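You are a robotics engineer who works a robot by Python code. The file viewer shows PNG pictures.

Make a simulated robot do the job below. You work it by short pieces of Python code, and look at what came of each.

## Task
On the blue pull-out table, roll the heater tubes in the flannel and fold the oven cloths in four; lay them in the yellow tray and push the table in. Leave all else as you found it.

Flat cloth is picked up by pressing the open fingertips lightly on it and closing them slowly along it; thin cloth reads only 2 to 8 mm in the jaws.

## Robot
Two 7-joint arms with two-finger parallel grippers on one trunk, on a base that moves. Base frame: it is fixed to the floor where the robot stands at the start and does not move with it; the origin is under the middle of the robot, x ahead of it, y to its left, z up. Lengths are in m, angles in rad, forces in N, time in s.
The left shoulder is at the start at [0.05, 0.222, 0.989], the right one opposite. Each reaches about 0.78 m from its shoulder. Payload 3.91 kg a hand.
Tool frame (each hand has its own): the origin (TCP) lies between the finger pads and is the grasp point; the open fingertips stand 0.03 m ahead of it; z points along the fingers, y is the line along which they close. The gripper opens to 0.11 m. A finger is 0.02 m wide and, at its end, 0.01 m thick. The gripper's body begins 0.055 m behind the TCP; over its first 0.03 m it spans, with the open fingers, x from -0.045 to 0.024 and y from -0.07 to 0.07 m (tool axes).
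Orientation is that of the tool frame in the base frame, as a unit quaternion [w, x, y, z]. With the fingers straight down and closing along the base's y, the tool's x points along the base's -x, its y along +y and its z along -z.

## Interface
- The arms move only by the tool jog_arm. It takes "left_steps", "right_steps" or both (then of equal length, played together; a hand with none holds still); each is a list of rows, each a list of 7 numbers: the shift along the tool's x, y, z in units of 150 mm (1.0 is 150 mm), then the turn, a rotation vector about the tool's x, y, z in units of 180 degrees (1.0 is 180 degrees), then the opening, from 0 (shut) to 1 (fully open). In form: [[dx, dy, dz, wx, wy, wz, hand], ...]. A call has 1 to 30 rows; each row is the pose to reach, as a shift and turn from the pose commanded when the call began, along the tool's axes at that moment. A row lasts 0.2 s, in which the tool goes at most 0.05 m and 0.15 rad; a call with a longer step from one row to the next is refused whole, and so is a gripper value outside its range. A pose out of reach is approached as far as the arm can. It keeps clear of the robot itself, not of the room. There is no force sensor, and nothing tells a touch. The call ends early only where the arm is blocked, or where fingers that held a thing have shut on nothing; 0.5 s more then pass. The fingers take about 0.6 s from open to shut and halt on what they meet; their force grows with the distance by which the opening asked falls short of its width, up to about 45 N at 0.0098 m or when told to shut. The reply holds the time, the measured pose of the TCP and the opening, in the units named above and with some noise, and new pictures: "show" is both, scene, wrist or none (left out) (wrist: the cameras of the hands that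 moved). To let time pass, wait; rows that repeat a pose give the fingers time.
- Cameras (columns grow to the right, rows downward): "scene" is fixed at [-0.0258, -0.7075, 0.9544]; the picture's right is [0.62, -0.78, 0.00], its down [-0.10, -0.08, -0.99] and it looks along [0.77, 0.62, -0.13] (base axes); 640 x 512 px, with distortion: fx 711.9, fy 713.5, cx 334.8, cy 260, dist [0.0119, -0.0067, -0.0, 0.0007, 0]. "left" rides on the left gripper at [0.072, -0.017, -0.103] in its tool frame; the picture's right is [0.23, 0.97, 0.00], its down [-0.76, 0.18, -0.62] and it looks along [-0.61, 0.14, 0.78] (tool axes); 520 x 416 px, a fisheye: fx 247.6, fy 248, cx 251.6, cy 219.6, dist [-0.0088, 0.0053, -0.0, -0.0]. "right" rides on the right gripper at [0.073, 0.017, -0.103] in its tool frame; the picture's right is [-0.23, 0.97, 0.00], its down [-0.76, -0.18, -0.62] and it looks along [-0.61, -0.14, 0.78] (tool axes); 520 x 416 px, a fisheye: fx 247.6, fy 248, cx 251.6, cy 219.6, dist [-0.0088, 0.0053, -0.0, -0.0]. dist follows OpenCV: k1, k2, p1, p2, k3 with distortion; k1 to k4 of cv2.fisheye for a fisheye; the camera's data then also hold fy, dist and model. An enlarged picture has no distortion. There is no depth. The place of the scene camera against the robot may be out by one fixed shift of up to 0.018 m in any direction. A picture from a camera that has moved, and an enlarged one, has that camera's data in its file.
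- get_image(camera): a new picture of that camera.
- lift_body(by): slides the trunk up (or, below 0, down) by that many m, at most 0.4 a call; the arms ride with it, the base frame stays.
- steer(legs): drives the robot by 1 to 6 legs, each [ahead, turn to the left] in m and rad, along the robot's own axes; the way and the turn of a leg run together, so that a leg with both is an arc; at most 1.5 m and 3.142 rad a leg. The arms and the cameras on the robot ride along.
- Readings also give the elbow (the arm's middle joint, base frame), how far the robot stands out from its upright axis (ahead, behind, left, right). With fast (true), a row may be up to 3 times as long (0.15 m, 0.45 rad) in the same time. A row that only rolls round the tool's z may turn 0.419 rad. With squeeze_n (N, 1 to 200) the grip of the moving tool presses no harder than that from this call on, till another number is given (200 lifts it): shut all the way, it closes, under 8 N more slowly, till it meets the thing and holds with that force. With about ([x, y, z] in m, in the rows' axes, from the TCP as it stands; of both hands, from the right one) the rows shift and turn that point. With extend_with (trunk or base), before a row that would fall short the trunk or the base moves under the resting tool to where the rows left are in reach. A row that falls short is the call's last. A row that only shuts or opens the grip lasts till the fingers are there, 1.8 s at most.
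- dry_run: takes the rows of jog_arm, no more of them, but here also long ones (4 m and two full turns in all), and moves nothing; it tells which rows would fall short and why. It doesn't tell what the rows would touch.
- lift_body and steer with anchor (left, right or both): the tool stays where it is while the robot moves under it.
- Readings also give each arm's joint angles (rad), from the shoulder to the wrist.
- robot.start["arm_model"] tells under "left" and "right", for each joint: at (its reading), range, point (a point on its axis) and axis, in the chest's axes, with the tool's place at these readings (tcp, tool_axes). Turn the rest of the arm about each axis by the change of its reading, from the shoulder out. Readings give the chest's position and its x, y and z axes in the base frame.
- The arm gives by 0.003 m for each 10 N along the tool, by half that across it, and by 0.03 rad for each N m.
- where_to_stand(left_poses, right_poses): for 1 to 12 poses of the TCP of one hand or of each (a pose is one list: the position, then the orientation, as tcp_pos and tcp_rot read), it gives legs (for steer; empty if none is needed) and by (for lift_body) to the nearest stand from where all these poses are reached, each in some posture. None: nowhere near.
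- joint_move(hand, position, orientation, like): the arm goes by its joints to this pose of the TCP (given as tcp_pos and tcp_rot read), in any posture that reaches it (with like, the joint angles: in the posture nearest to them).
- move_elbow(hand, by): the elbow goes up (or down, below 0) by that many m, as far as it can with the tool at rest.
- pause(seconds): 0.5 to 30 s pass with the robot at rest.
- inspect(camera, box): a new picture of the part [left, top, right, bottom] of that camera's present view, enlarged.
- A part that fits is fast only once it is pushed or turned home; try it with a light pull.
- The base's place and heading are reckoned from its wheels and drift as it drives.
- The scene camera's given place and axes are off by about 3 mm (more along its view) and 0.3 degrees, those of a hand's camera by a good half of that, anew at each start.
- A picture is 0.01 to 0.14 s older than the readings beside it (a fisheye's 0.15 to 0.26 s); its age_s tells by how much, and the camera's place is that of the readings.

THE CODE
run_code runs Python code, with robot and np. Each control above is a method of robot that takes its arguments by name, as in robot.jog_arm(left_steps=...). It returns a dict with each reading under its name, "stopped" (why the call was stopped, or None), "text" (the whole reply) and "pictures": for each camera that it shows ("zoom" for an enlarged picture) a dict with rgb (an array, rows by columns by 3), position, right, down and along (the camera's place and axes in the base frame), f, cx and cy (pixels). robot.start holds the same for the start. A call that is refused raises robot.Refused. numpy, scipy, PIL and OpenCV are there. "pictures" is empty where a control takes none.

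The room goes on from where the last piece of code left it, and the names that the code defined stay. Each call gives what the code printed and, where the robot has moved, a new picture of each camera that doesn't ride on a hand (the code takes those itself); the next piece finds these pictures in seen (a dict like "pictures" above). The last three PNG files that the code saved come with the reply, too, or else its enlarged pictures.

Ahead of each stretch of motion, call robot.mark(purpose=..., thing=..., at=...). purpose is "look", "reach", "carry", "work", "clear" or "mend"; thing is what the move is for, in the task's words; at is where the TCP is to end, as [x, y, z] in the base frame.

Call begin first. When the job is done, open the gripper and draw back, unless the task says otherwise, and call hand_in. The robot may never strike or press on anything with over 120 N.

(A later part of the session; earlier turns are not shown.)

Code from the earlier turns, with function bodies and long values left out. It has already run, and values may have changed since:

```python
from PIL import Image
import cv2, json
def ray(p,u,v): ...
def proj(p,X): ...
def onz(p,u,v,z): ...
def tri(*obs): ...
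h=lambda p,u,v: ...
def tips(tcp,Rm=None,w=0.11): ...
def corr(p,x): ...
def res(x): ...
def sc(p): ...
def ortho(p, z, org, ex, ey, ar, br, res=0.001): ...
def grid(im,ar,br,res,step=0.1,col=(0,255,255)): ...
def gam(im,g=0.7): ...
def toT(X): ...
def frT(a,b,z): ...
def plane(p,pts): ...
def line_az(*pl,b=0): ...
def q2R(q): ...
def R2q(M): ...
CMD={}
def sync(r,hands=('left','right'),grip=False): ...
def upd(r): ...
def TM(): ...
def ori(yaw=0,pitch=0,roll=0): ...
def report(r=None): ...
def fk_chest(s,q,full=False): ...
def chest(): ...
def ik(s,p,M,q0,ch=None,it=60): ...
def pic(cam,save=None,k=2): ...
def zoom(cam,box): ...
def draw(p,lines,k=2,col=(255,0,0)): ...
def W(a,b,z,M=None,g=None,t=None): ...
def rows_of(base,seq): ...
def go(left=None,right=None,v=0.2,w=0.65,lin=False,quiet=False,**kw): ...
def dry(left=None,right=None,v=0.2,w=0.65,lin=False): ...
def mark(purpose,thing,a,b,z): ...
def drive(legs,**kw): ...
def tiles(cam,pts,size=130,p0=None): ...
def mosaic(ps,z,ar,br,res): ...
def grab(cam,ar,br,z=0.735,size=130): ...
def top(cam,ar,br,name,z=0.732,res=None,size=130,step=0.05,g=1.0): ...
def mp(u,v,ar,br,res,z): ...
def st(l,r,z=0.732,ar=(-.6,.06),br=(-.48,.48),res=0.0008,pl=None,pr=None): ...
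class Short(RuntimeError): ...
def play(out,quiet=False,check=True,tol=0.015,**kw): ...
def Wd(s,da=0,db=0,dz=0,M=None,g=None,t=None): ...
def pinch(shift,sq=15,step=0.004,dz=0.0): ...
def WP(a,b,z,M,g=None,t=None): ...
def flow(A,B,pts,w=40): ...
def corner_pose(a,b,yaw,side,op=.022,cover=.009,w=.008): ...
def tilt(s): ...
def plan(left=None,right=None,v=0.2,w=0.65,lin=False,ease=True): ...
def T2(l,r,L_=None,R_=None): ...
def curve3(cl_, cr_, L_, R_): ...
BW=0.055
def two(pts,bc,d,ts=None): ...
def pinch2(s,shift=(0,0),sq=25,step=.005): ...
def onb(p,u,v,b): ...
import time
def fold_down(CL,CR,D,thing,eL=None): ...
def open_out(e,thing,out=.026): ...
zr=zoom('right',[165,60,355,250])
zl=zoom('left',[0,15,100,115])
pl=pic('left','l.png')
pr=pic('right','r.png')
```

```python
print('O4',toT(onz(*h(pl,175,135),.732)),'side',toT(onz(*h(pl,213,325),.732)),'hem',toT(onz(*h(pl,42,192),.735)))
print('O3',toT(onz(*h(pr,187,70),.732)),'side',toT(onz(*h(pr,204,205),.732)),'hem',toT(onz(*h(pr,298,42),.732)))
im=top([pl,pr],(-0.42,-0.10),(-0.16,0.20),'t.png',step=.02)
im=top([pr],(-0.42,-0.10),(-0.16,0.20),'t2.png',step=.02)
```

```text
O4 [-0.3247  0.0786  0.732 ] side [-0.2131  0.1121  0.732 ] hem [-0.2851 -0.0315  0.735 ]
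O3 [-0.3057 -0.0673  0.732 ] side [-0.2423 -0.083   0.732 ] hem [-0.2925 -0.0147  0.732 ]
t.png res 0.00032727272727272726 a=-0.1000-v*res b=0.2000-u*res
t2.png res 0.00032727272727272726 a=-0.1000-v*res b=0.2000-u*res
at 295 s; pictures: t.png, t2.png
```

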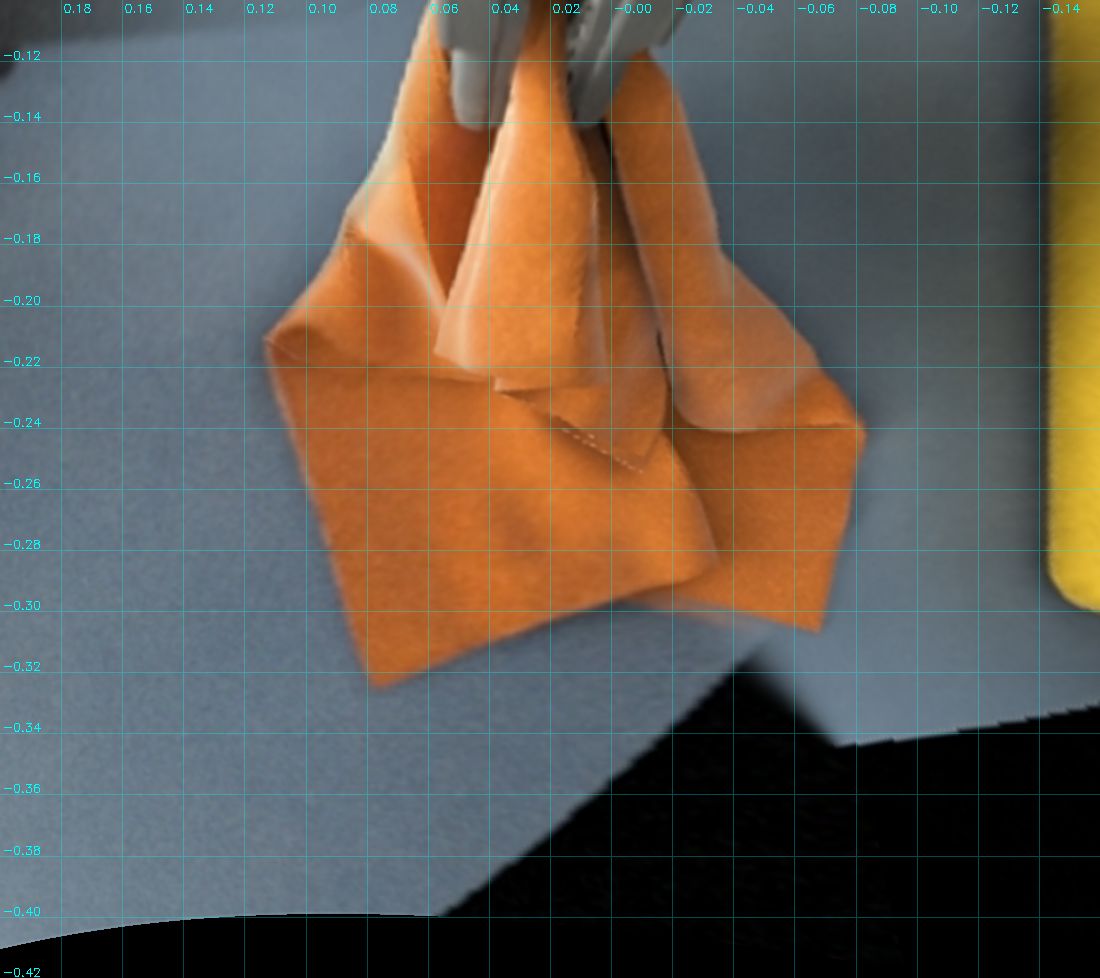

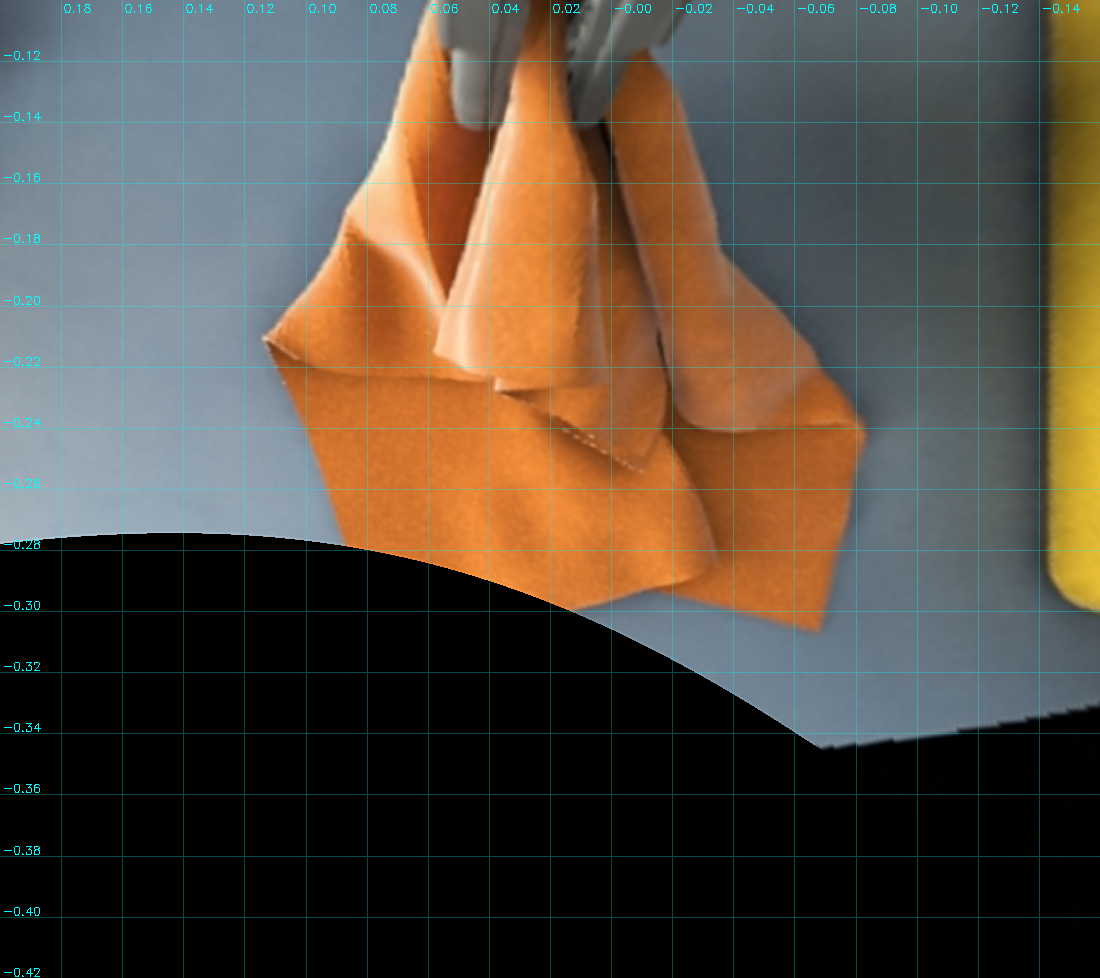

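```python
mark('mend','orange oven cloth',-.157,.04,.805)
go(right=[WP(-.152,.04,.775,ori(0,10),0,t=.4),WP(-.150,.04,.776,ori(0,10),.04,t=.4)],quiet=True)
c,u=corner_pose(-0.325,0.079,19,-1,op=.040,cover=.008,w=.009); c=c-np.array([.0015,0]); print(c,u)
mark('mend','orange oven cloth',c[0],c[1],.80)
go(right=[WP(-.152,.038,.83,ori(0,8),.04,t=.6),WP(-.21,-.07,.84,ori(-8,2),.04,t=.8),W(-.275,-.14,.86,ori(-14),.04,t=.8)],
   left=[W(-.302,.262,.868,ori(6),.04,t=.6),W(-.308,.17,.85,ori(13),.04,t=.8),W(c[0],c[1]+.004,.80,ori(19),.04,t=.8)])
time.sleep(.3)
pl=pic('left','l.png'); pr=pic('right','r.png')
top('left',(-0.38,-0.22),(-0.08,0.14),'t.png',step=.02)
```

```text
[-0.3089  0.0555] [ 0.3256 -0.9455]
left T [-0.3068  0.0585  0.8002] err [ 0.0021 -0.0009  0.0002] rot err 0.011 w 0.0398 q [1.756, 0.136, -1.826, 1.415, -1.358, 1.379, -1.569] elb [-0.421  0.319  1.041]
right T [-0.2749 -0.1405  0.8593] err [ 0.0001 -0.0005 -0.0007] rot err 0.007 w 0.0398 q [1.883, 0.744, -1.831, 1.58, 1.796, -1.517, 1.047] elb [-0.49  -0.335  1.058]
base [-0.7624  0.0751  0.    ] 0.02 chest [-0.2471, 0.0271, 0.9919] clock 299.0 stopped None
t.png res 0.00020000000000000004 a=-0.2200-v*res b=0.1400-u*res
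at 299 s; pictures: scene, l.png, r.png, t.png
```

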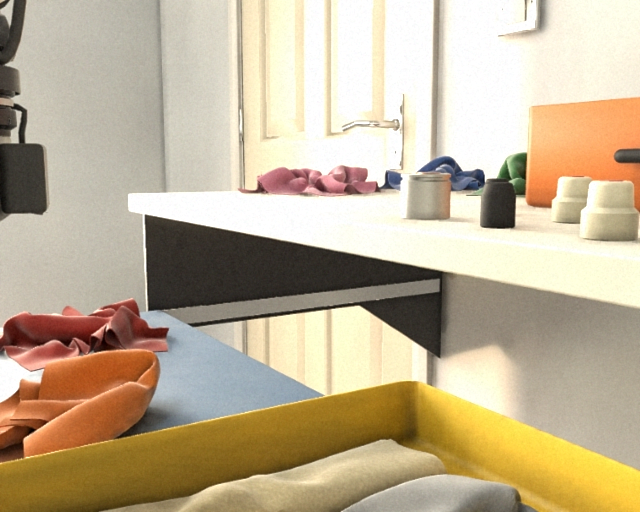

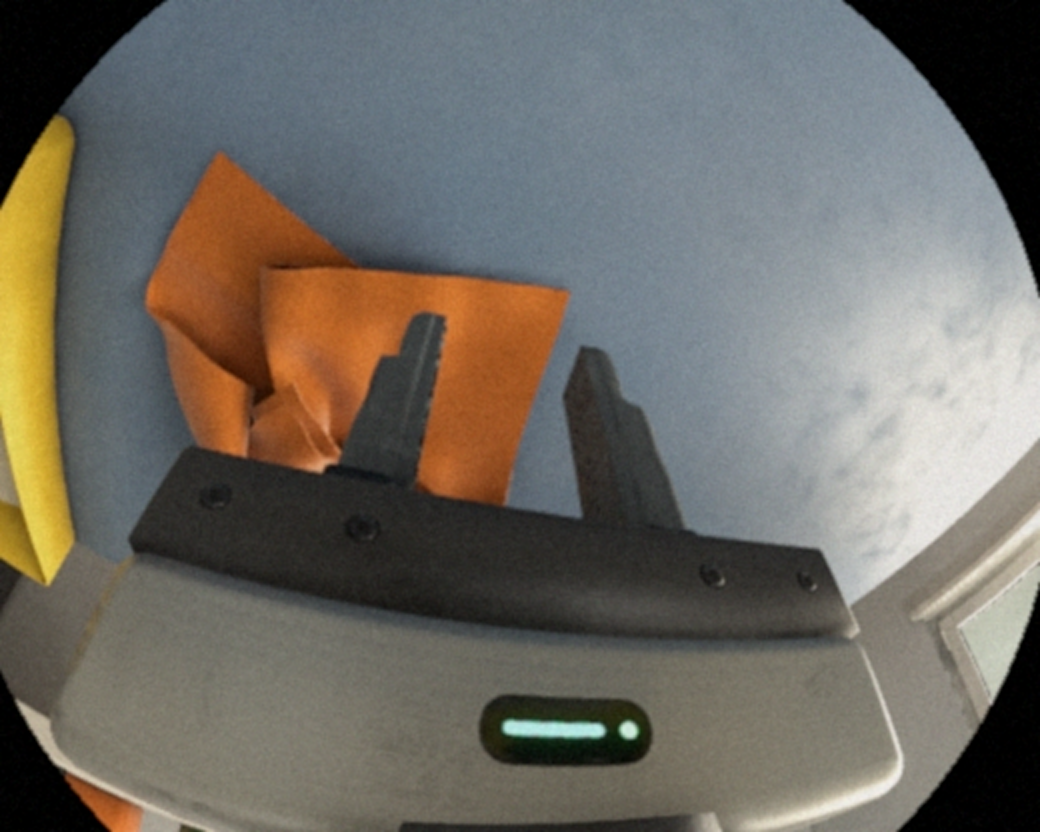

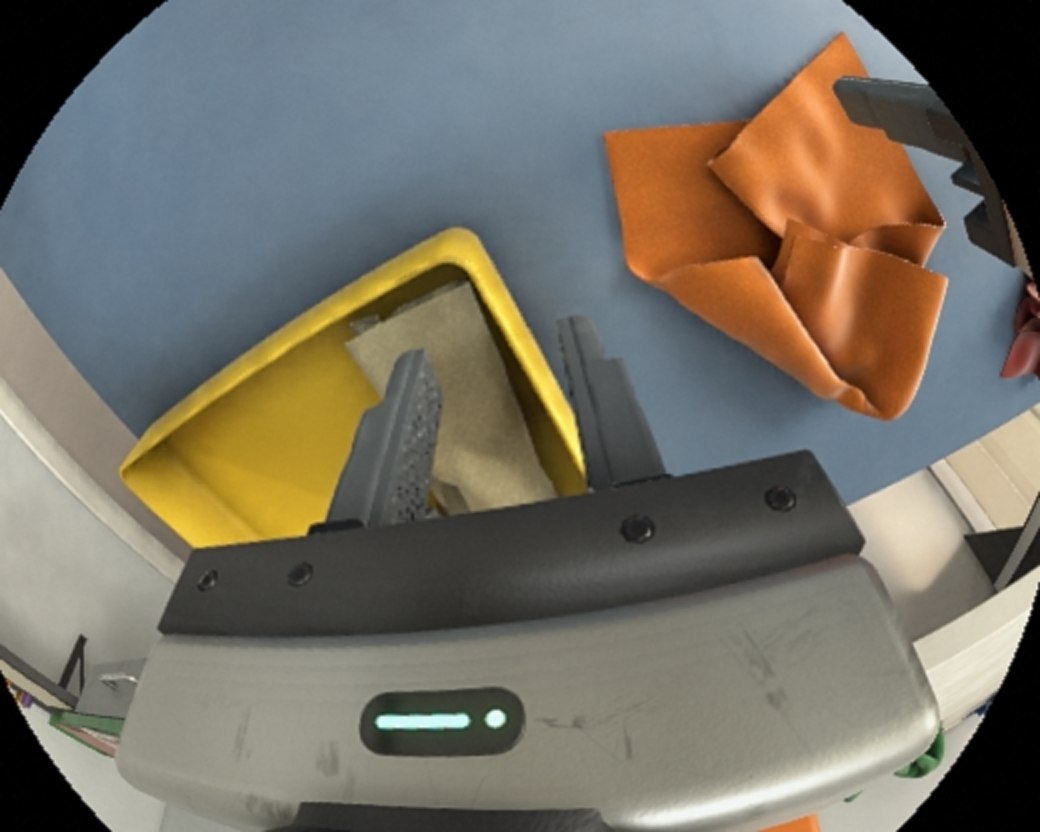

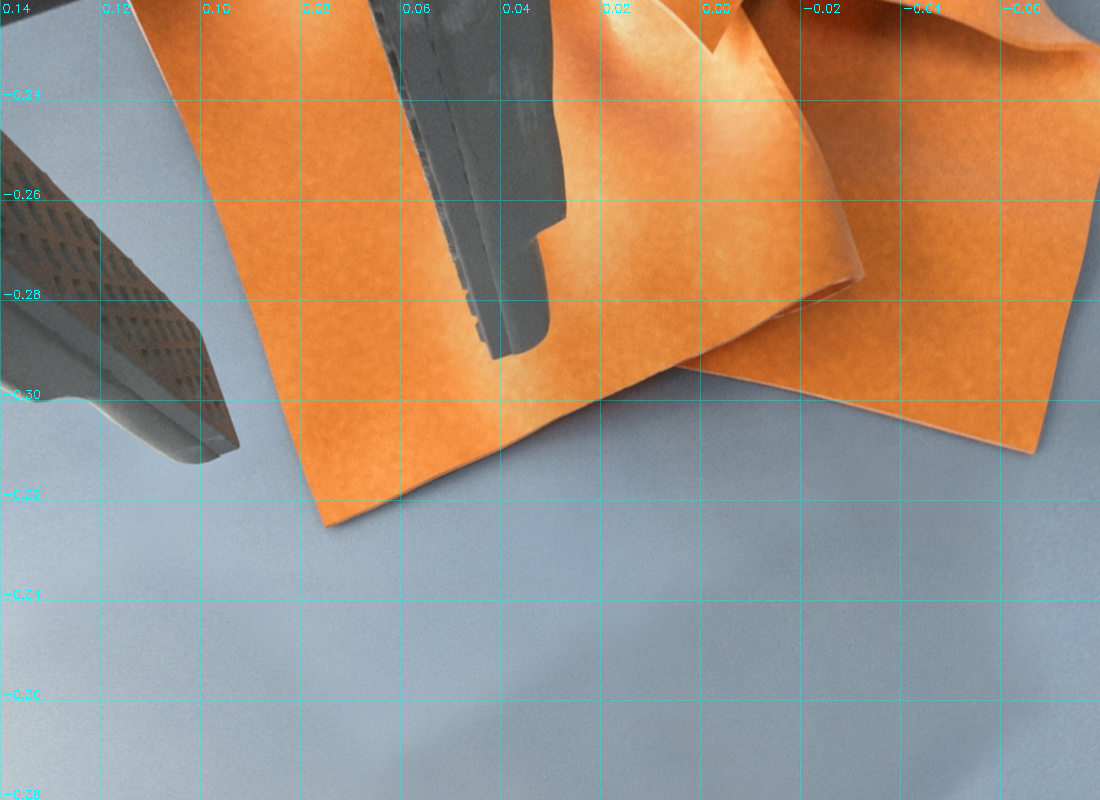

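```python
c,u=corner_pose(-0.325,0.075,22,-1,op=.040,cover=.008,w=.009); c=c-np.array([.002,0]); print(c,u)
M=ori(22)
mark('mend','orange oven cloth',c[0],c[1],.759)
go(left=[W(c[0],c[1],.772,M,.04,t=.4),W(c[0],c[1],.759,M,.04,t=.4)],quiet=True)
pinch2('left',shift=u*.005,sq=20,step=.0065)
mark('mend','orange oven cloth',-.32,.145,.785)
go(left=[Wd('left',0,.002,.004,g=0,t=.4),W(-.312,.085,.785,ori(14),0,t=.4),W(-.315,.145,.785,ori(2),0,t=.6)],
   right=[Wd('right',0,.003,0,t=.4),W(-.285,-.11,.845,ori(-14),.04,t=.4),W(-.295,-.05,.81,ori(-14),.04,t=.6)],squeeze_n=20)
time.sleep(.3)
pl=pic('left','l.png'); pr=pic('right','r.png')
top('right',(-0.38,-0.22),(-0.10,0.12),'t.png',step=.02)
```

```text
[-0.3082  0.0524] [ 0.3746 -0.9272]
left width 0.0024 z 0.7616 clock 308.0
left T [-0.3132  0.145   0.7857] err [0.0018 0.     0.0007] rot err 0.008 w 0.0024 q [1.747, 0.412, -1.85, 1.644, -1.428, 1.354, -1.911] elb [-0.437  0.399  1.035]
right T [-0.2945 -0.0502  0.8085] err [ 0.0005 -0.0002 -0.0015] rot err 0.004 w 0.0398 q [1.801, 0.55, -1.861, 1.639, 1.754, -1.391, 1.293] elb [-0.454 -0.286  1.046]
base [-0.7625  0.0751  0.    ] 0.02 chest [-0.247, 0.0272, 0.9911] clock 310.0 stopped None
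t.png res 0.0002 a=-0.2200-v*res b=0.1200-u*res
at 310 s; pictures: scene, l.png, r.png, t.png
```

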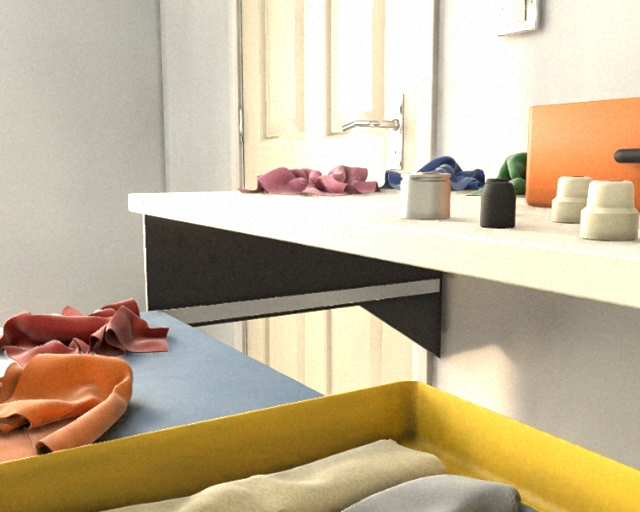

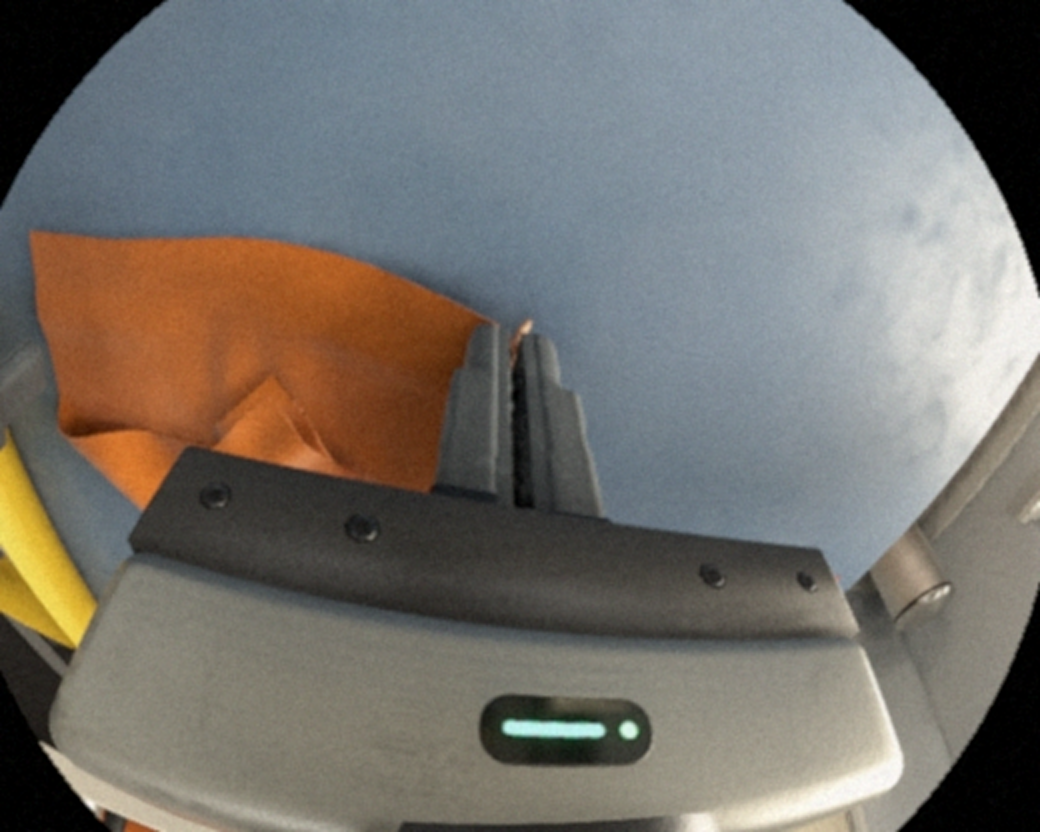

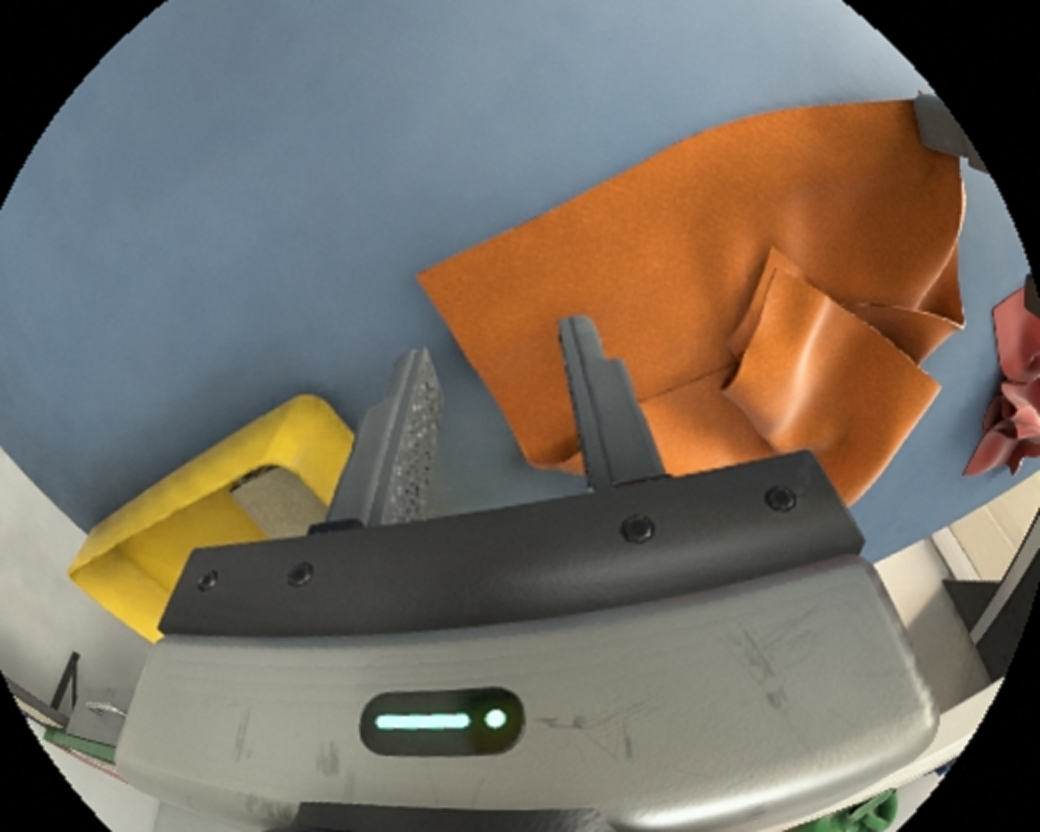

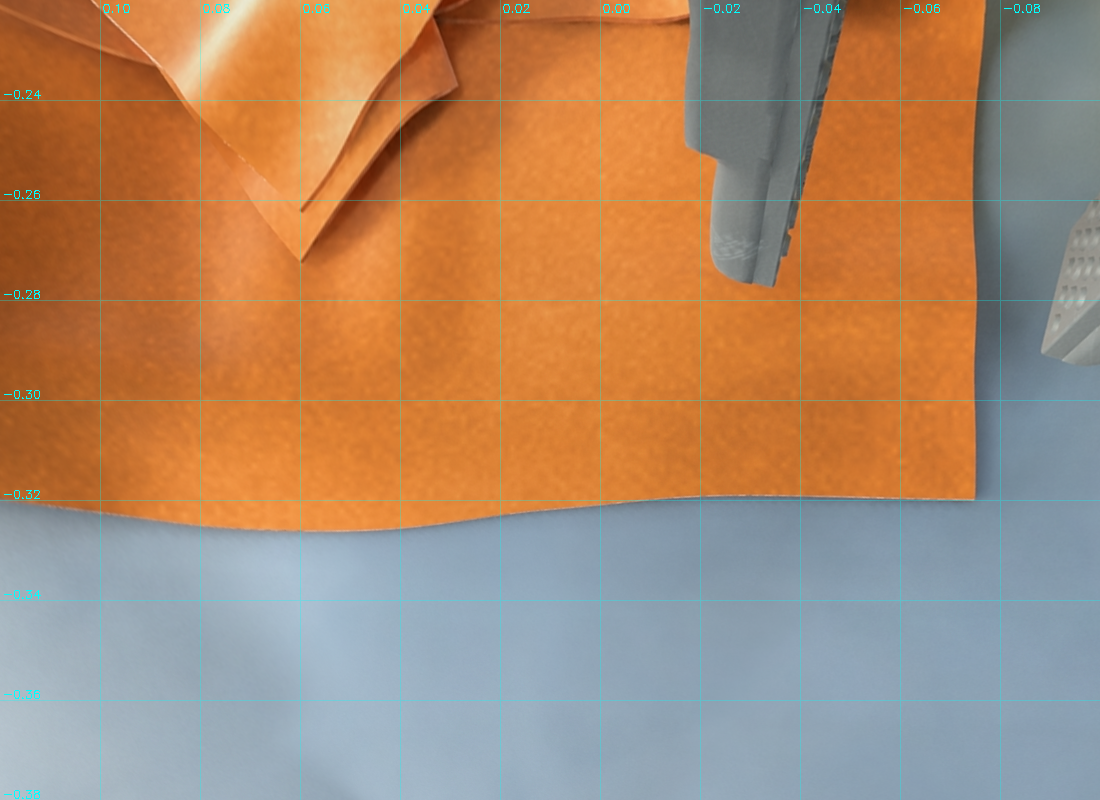

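```python
c,u=corner_pose(-0.320,-0.075,0,+1,op=.040,cover=.008,w=.009); print(c,u)
M=ori(0)
mark('mend','orange oven cloth',c[0],c[1],.759)
go(right=[W(c[0],c[1],.772,M,.04,t=.6),W(c[0],c[1],.759,M,.04,t=.4)],quiet=True)
pinch2('right',shift=u*.017,sq=20,step=.0065)
time.sleep(.3)
pl=pic('left','l.png'); pr=pic('right','r.png')
print(toT(CMD['left'][0]),toT(CMD['right'][0]))
```

```text
[-0.311 -0.047] [-0.  1.]
right width 0.0026 z 0.7616 clock 313.4
[-0.315  0.145  0.785] [-0.311 -0.03   0.759]
at 313 s; pictures: scene, l.png, r.png
```

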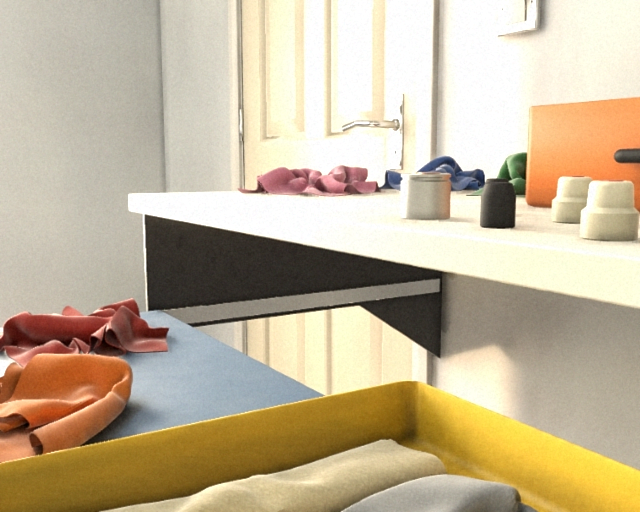

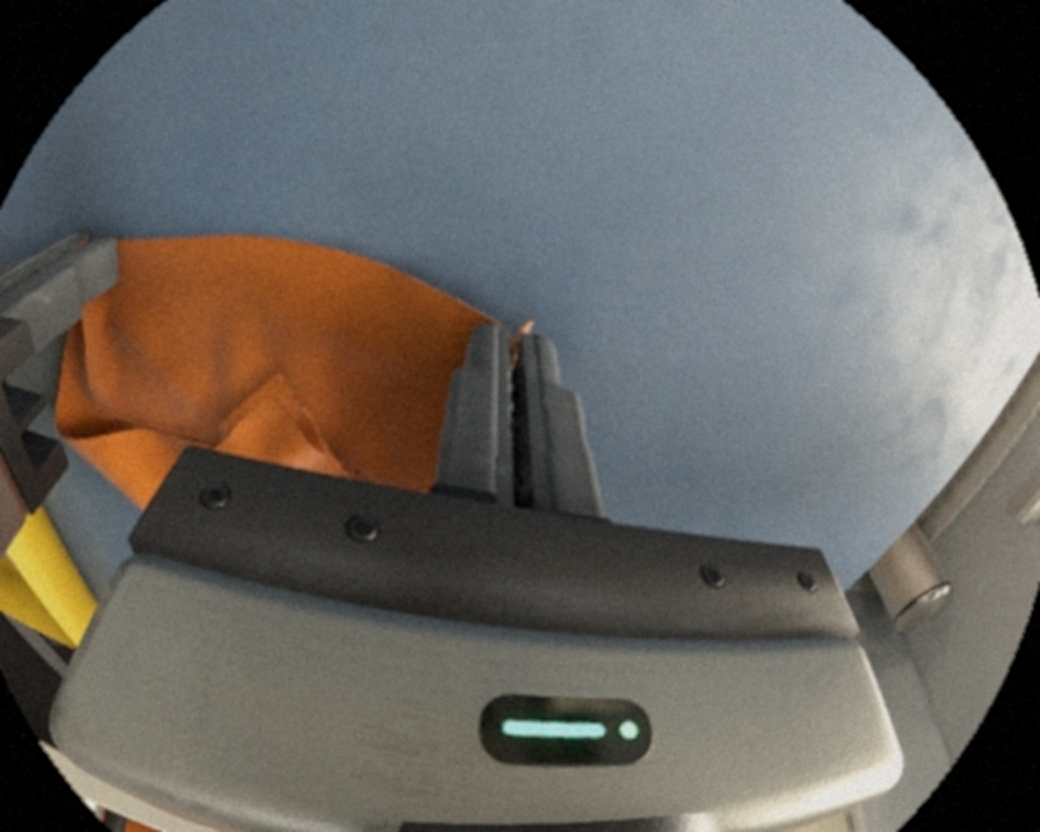

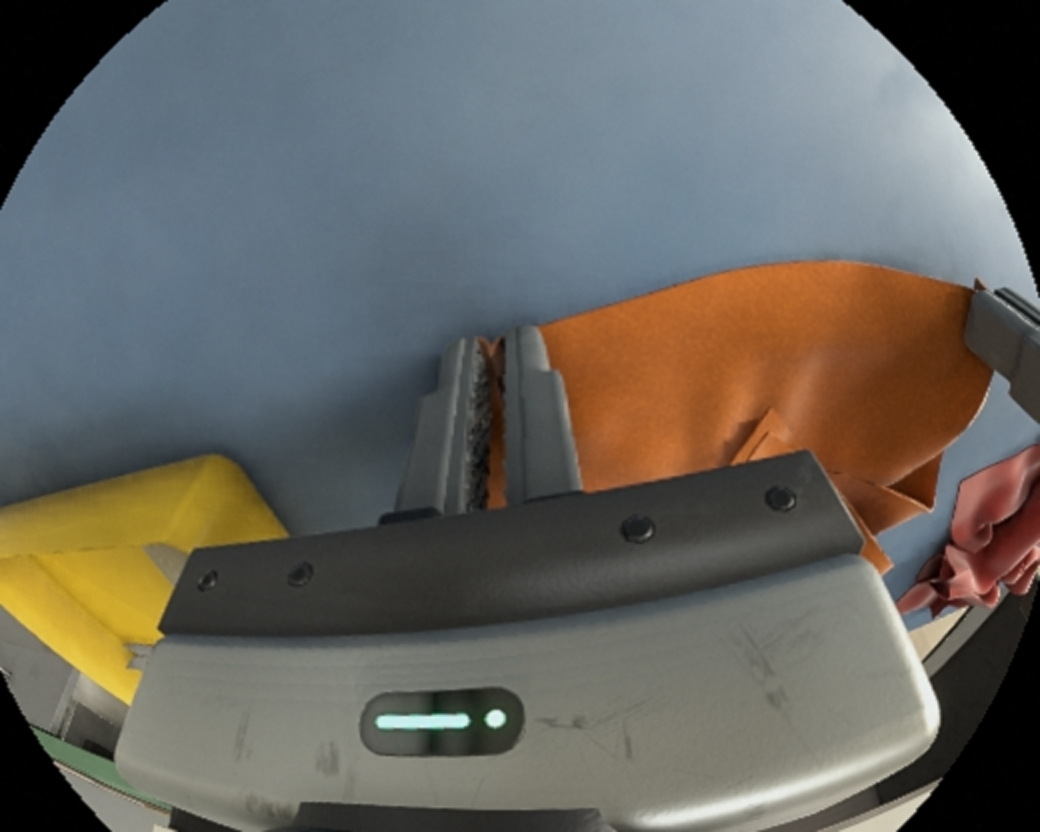

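```python
D=.175
mark('mend','orange oven cloth',-.425,BW-D/2,1.06)
Lw=[WP(-.316,.144,.765,ori(1),0),WP(-.35,BW+D/2,.87,ori(0,3),0),WP(-.40,BW+D/2,.97,ori(0,8),0),WP(-.42,BW+D/2,1.035,ori(0,10),0)]
Rw=[WP(-.313,-.030,.755,ori(0),0),WP(-.35,BW-D/2,.87,ori(0,3),0),WP(-.40,BW-D/2,.97,ori(0,8),0),WP(-.42,BW-D/2,1.035,ori(0,10),0)]
for x,y,t in zip(Lw,Rw,[.4,.8,.8,.6]): x['t']=t; y['t']=t
go(left=Lw,right=Rw,squeeze_n=20)
time.sleep(.6)
pl=pic('left','l.png'); pr=pic('right','r.png')
```

```text
left T [-0.425   0.1411  1.065 ] err [ 0.0002 -0.0014  0.0005] rot err 0.006 w 0.0024 q [2.316, 0.471, -1.51, 1.796, -1.002, 1.754, -1.749] elb [-0.513  0.414  1.178]
right T [-0.4262 -0.0326  1.0632] err [-0.001  -0.0001 -0.0013] rot err 0.006 w 0.0024 q [2.314, 0.607, -1.508, 1.871, 2.14, -1.784, 1.34] elb [-0.525 -0.301  1.166]
base [-0.7625  0.0751  0.    ] 0.02 chest [-0.2472, 0.0273, 0.9916] clock 316.5 stopped None
at 319 s; pictures: scene, l.png, r.png
```

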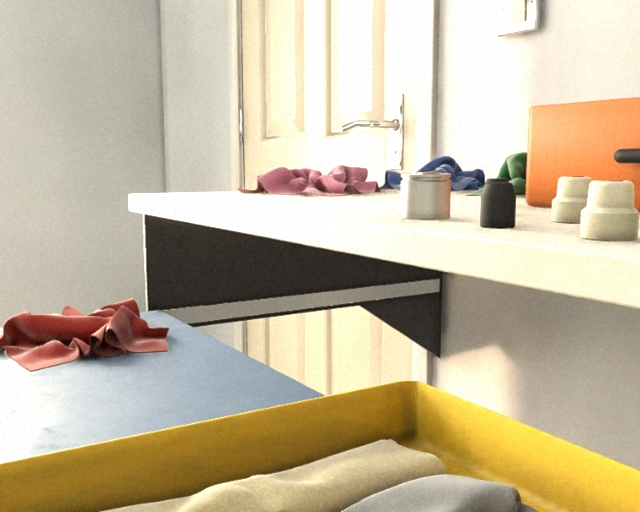

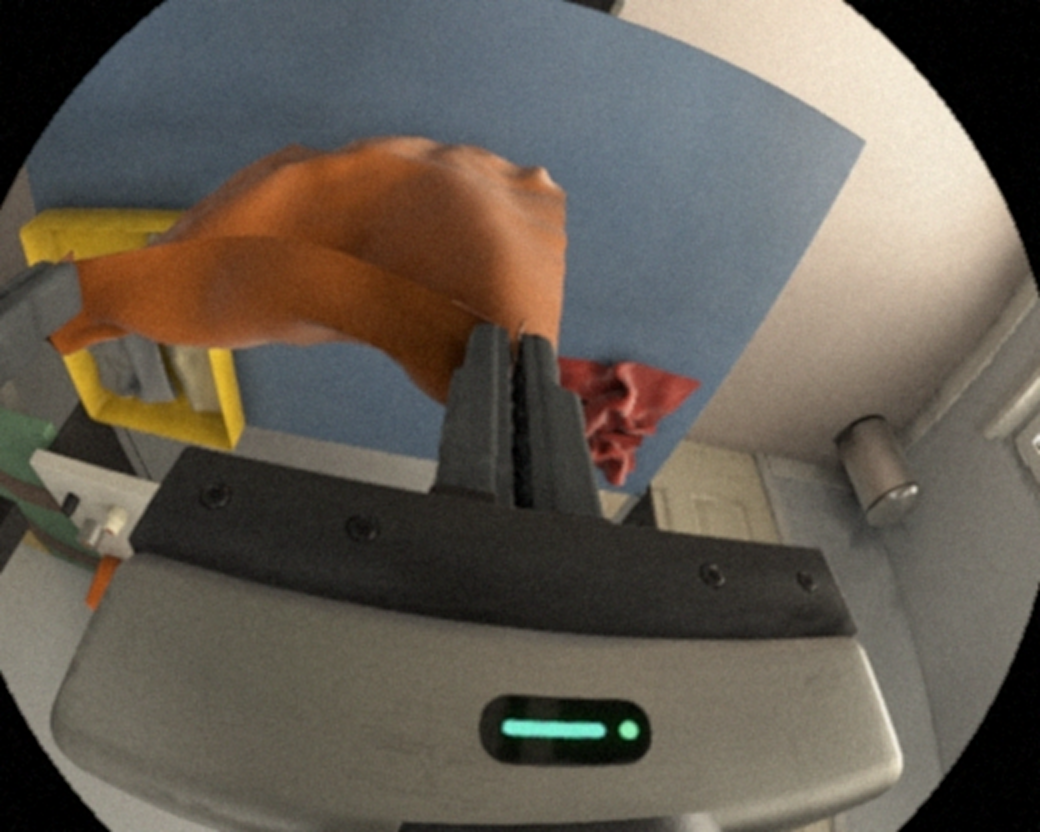

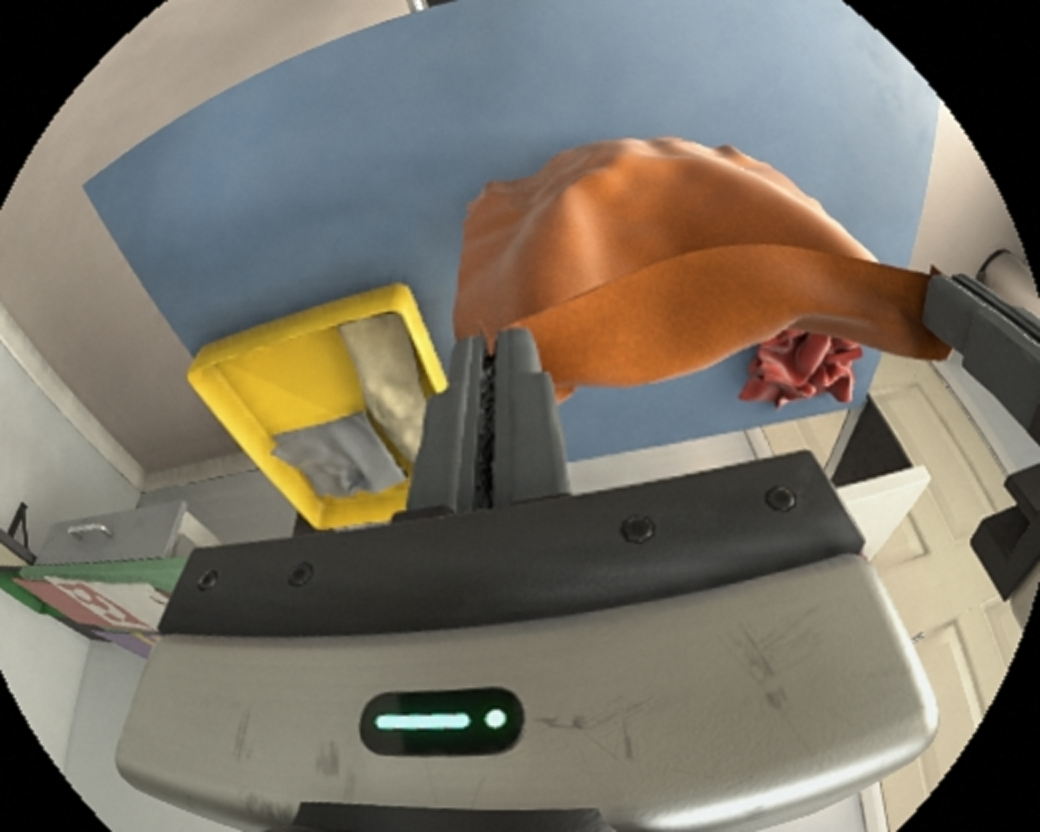

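```python
D=.179
mark('mend','orange oven cloth',-.32,BW-D/2,.868)
go(**two([(-.42,1.018,10),(-.417,0.994,10),(-.365,.966,10),(-.305,.925,8),(-.255,.862,5)],BW,D,[.4,.4,.6,.6,.8]),squeeze_n=20,quiet=True)
time.sleep(.3)
pl=pic('left','l.png'); pr=pic('right','r.png')
```

```text
at 323 s; pictures: scene, l.png, r.png
```

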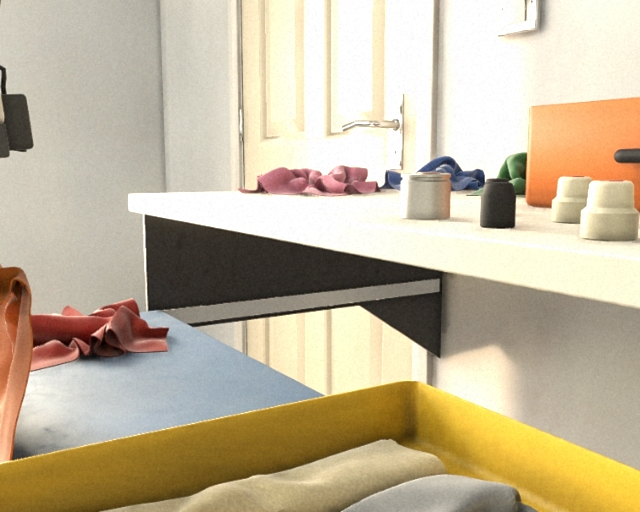

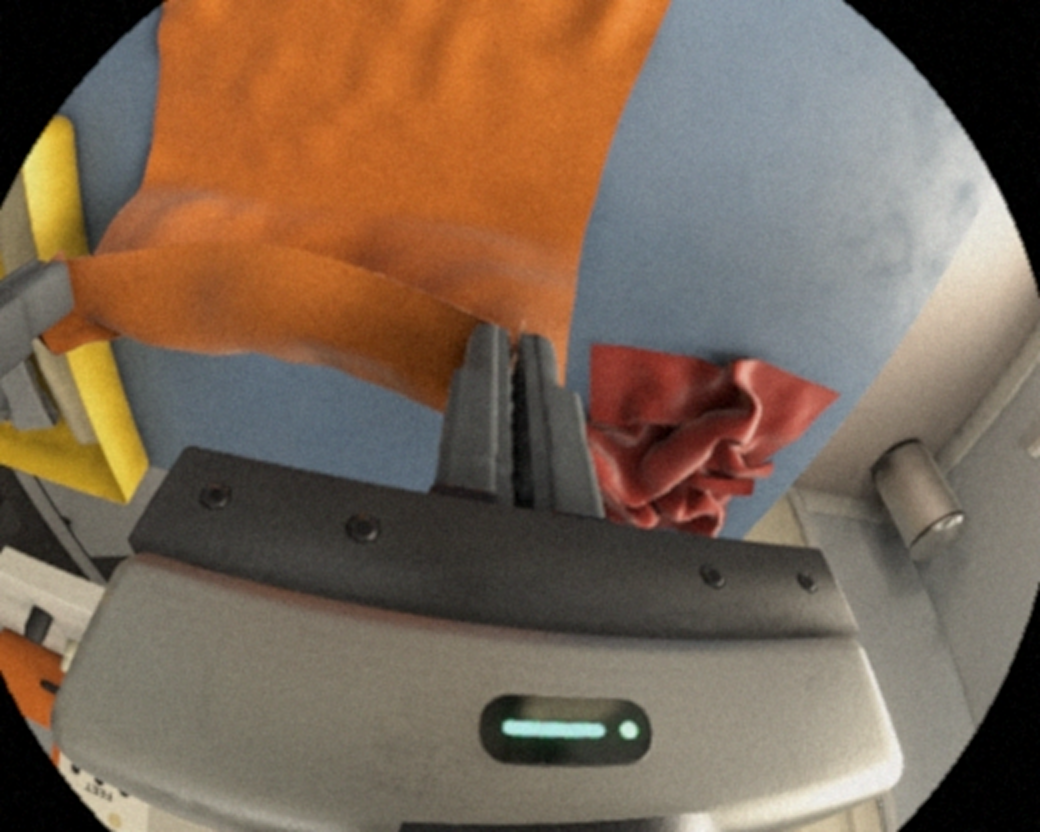

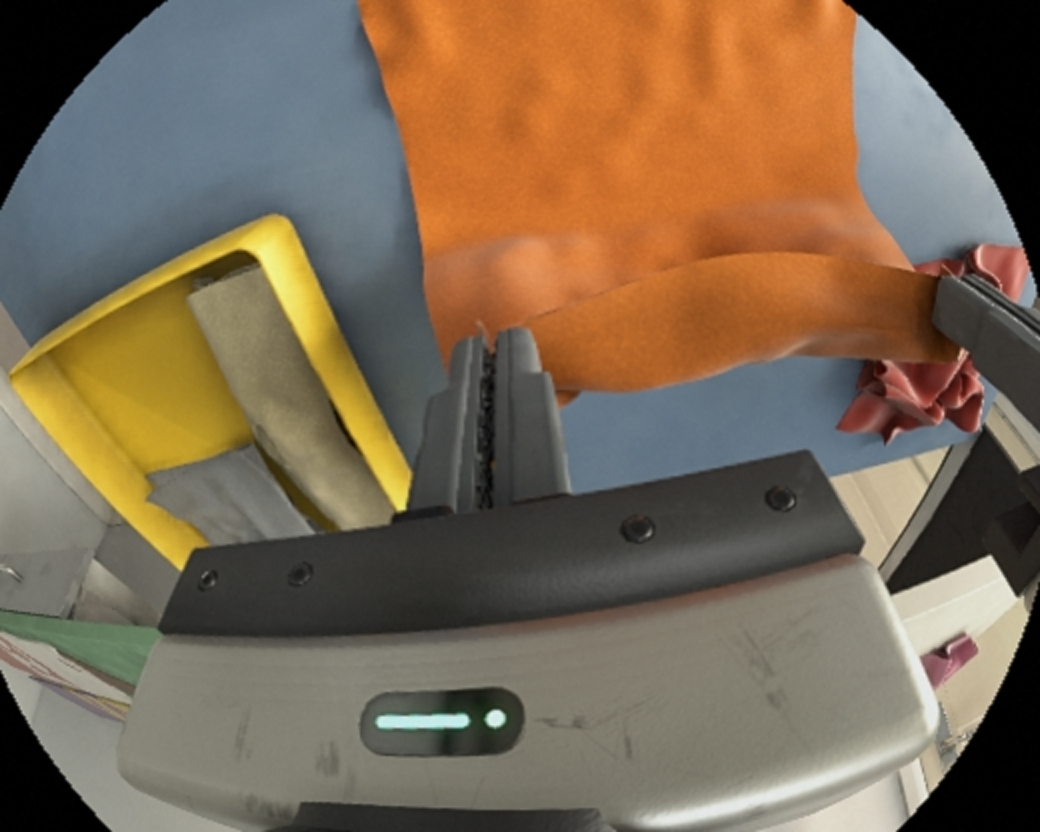

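```python
mark('work','orange oven cloth',-.32,BW-D/2,.87)
go(**two([(-.29,.853,3),(-.32,.838,2)],BW,D,[.4,.4]),squeeze_n=20,quiet=True)
time.sleep(.3)
pl=pic('left','l.png'); pr=pic('right','r.png')
im=top([pl,pr],(-0.46,-0.16),(-0.14,0.24),'t.png',step=.02)
```

```text
t.png res 0.00034545454545454544 a=-0.1600-v*res b=0.2400-u*res
at 325 s; pictures: scene, l.png, r.png, t.png
```

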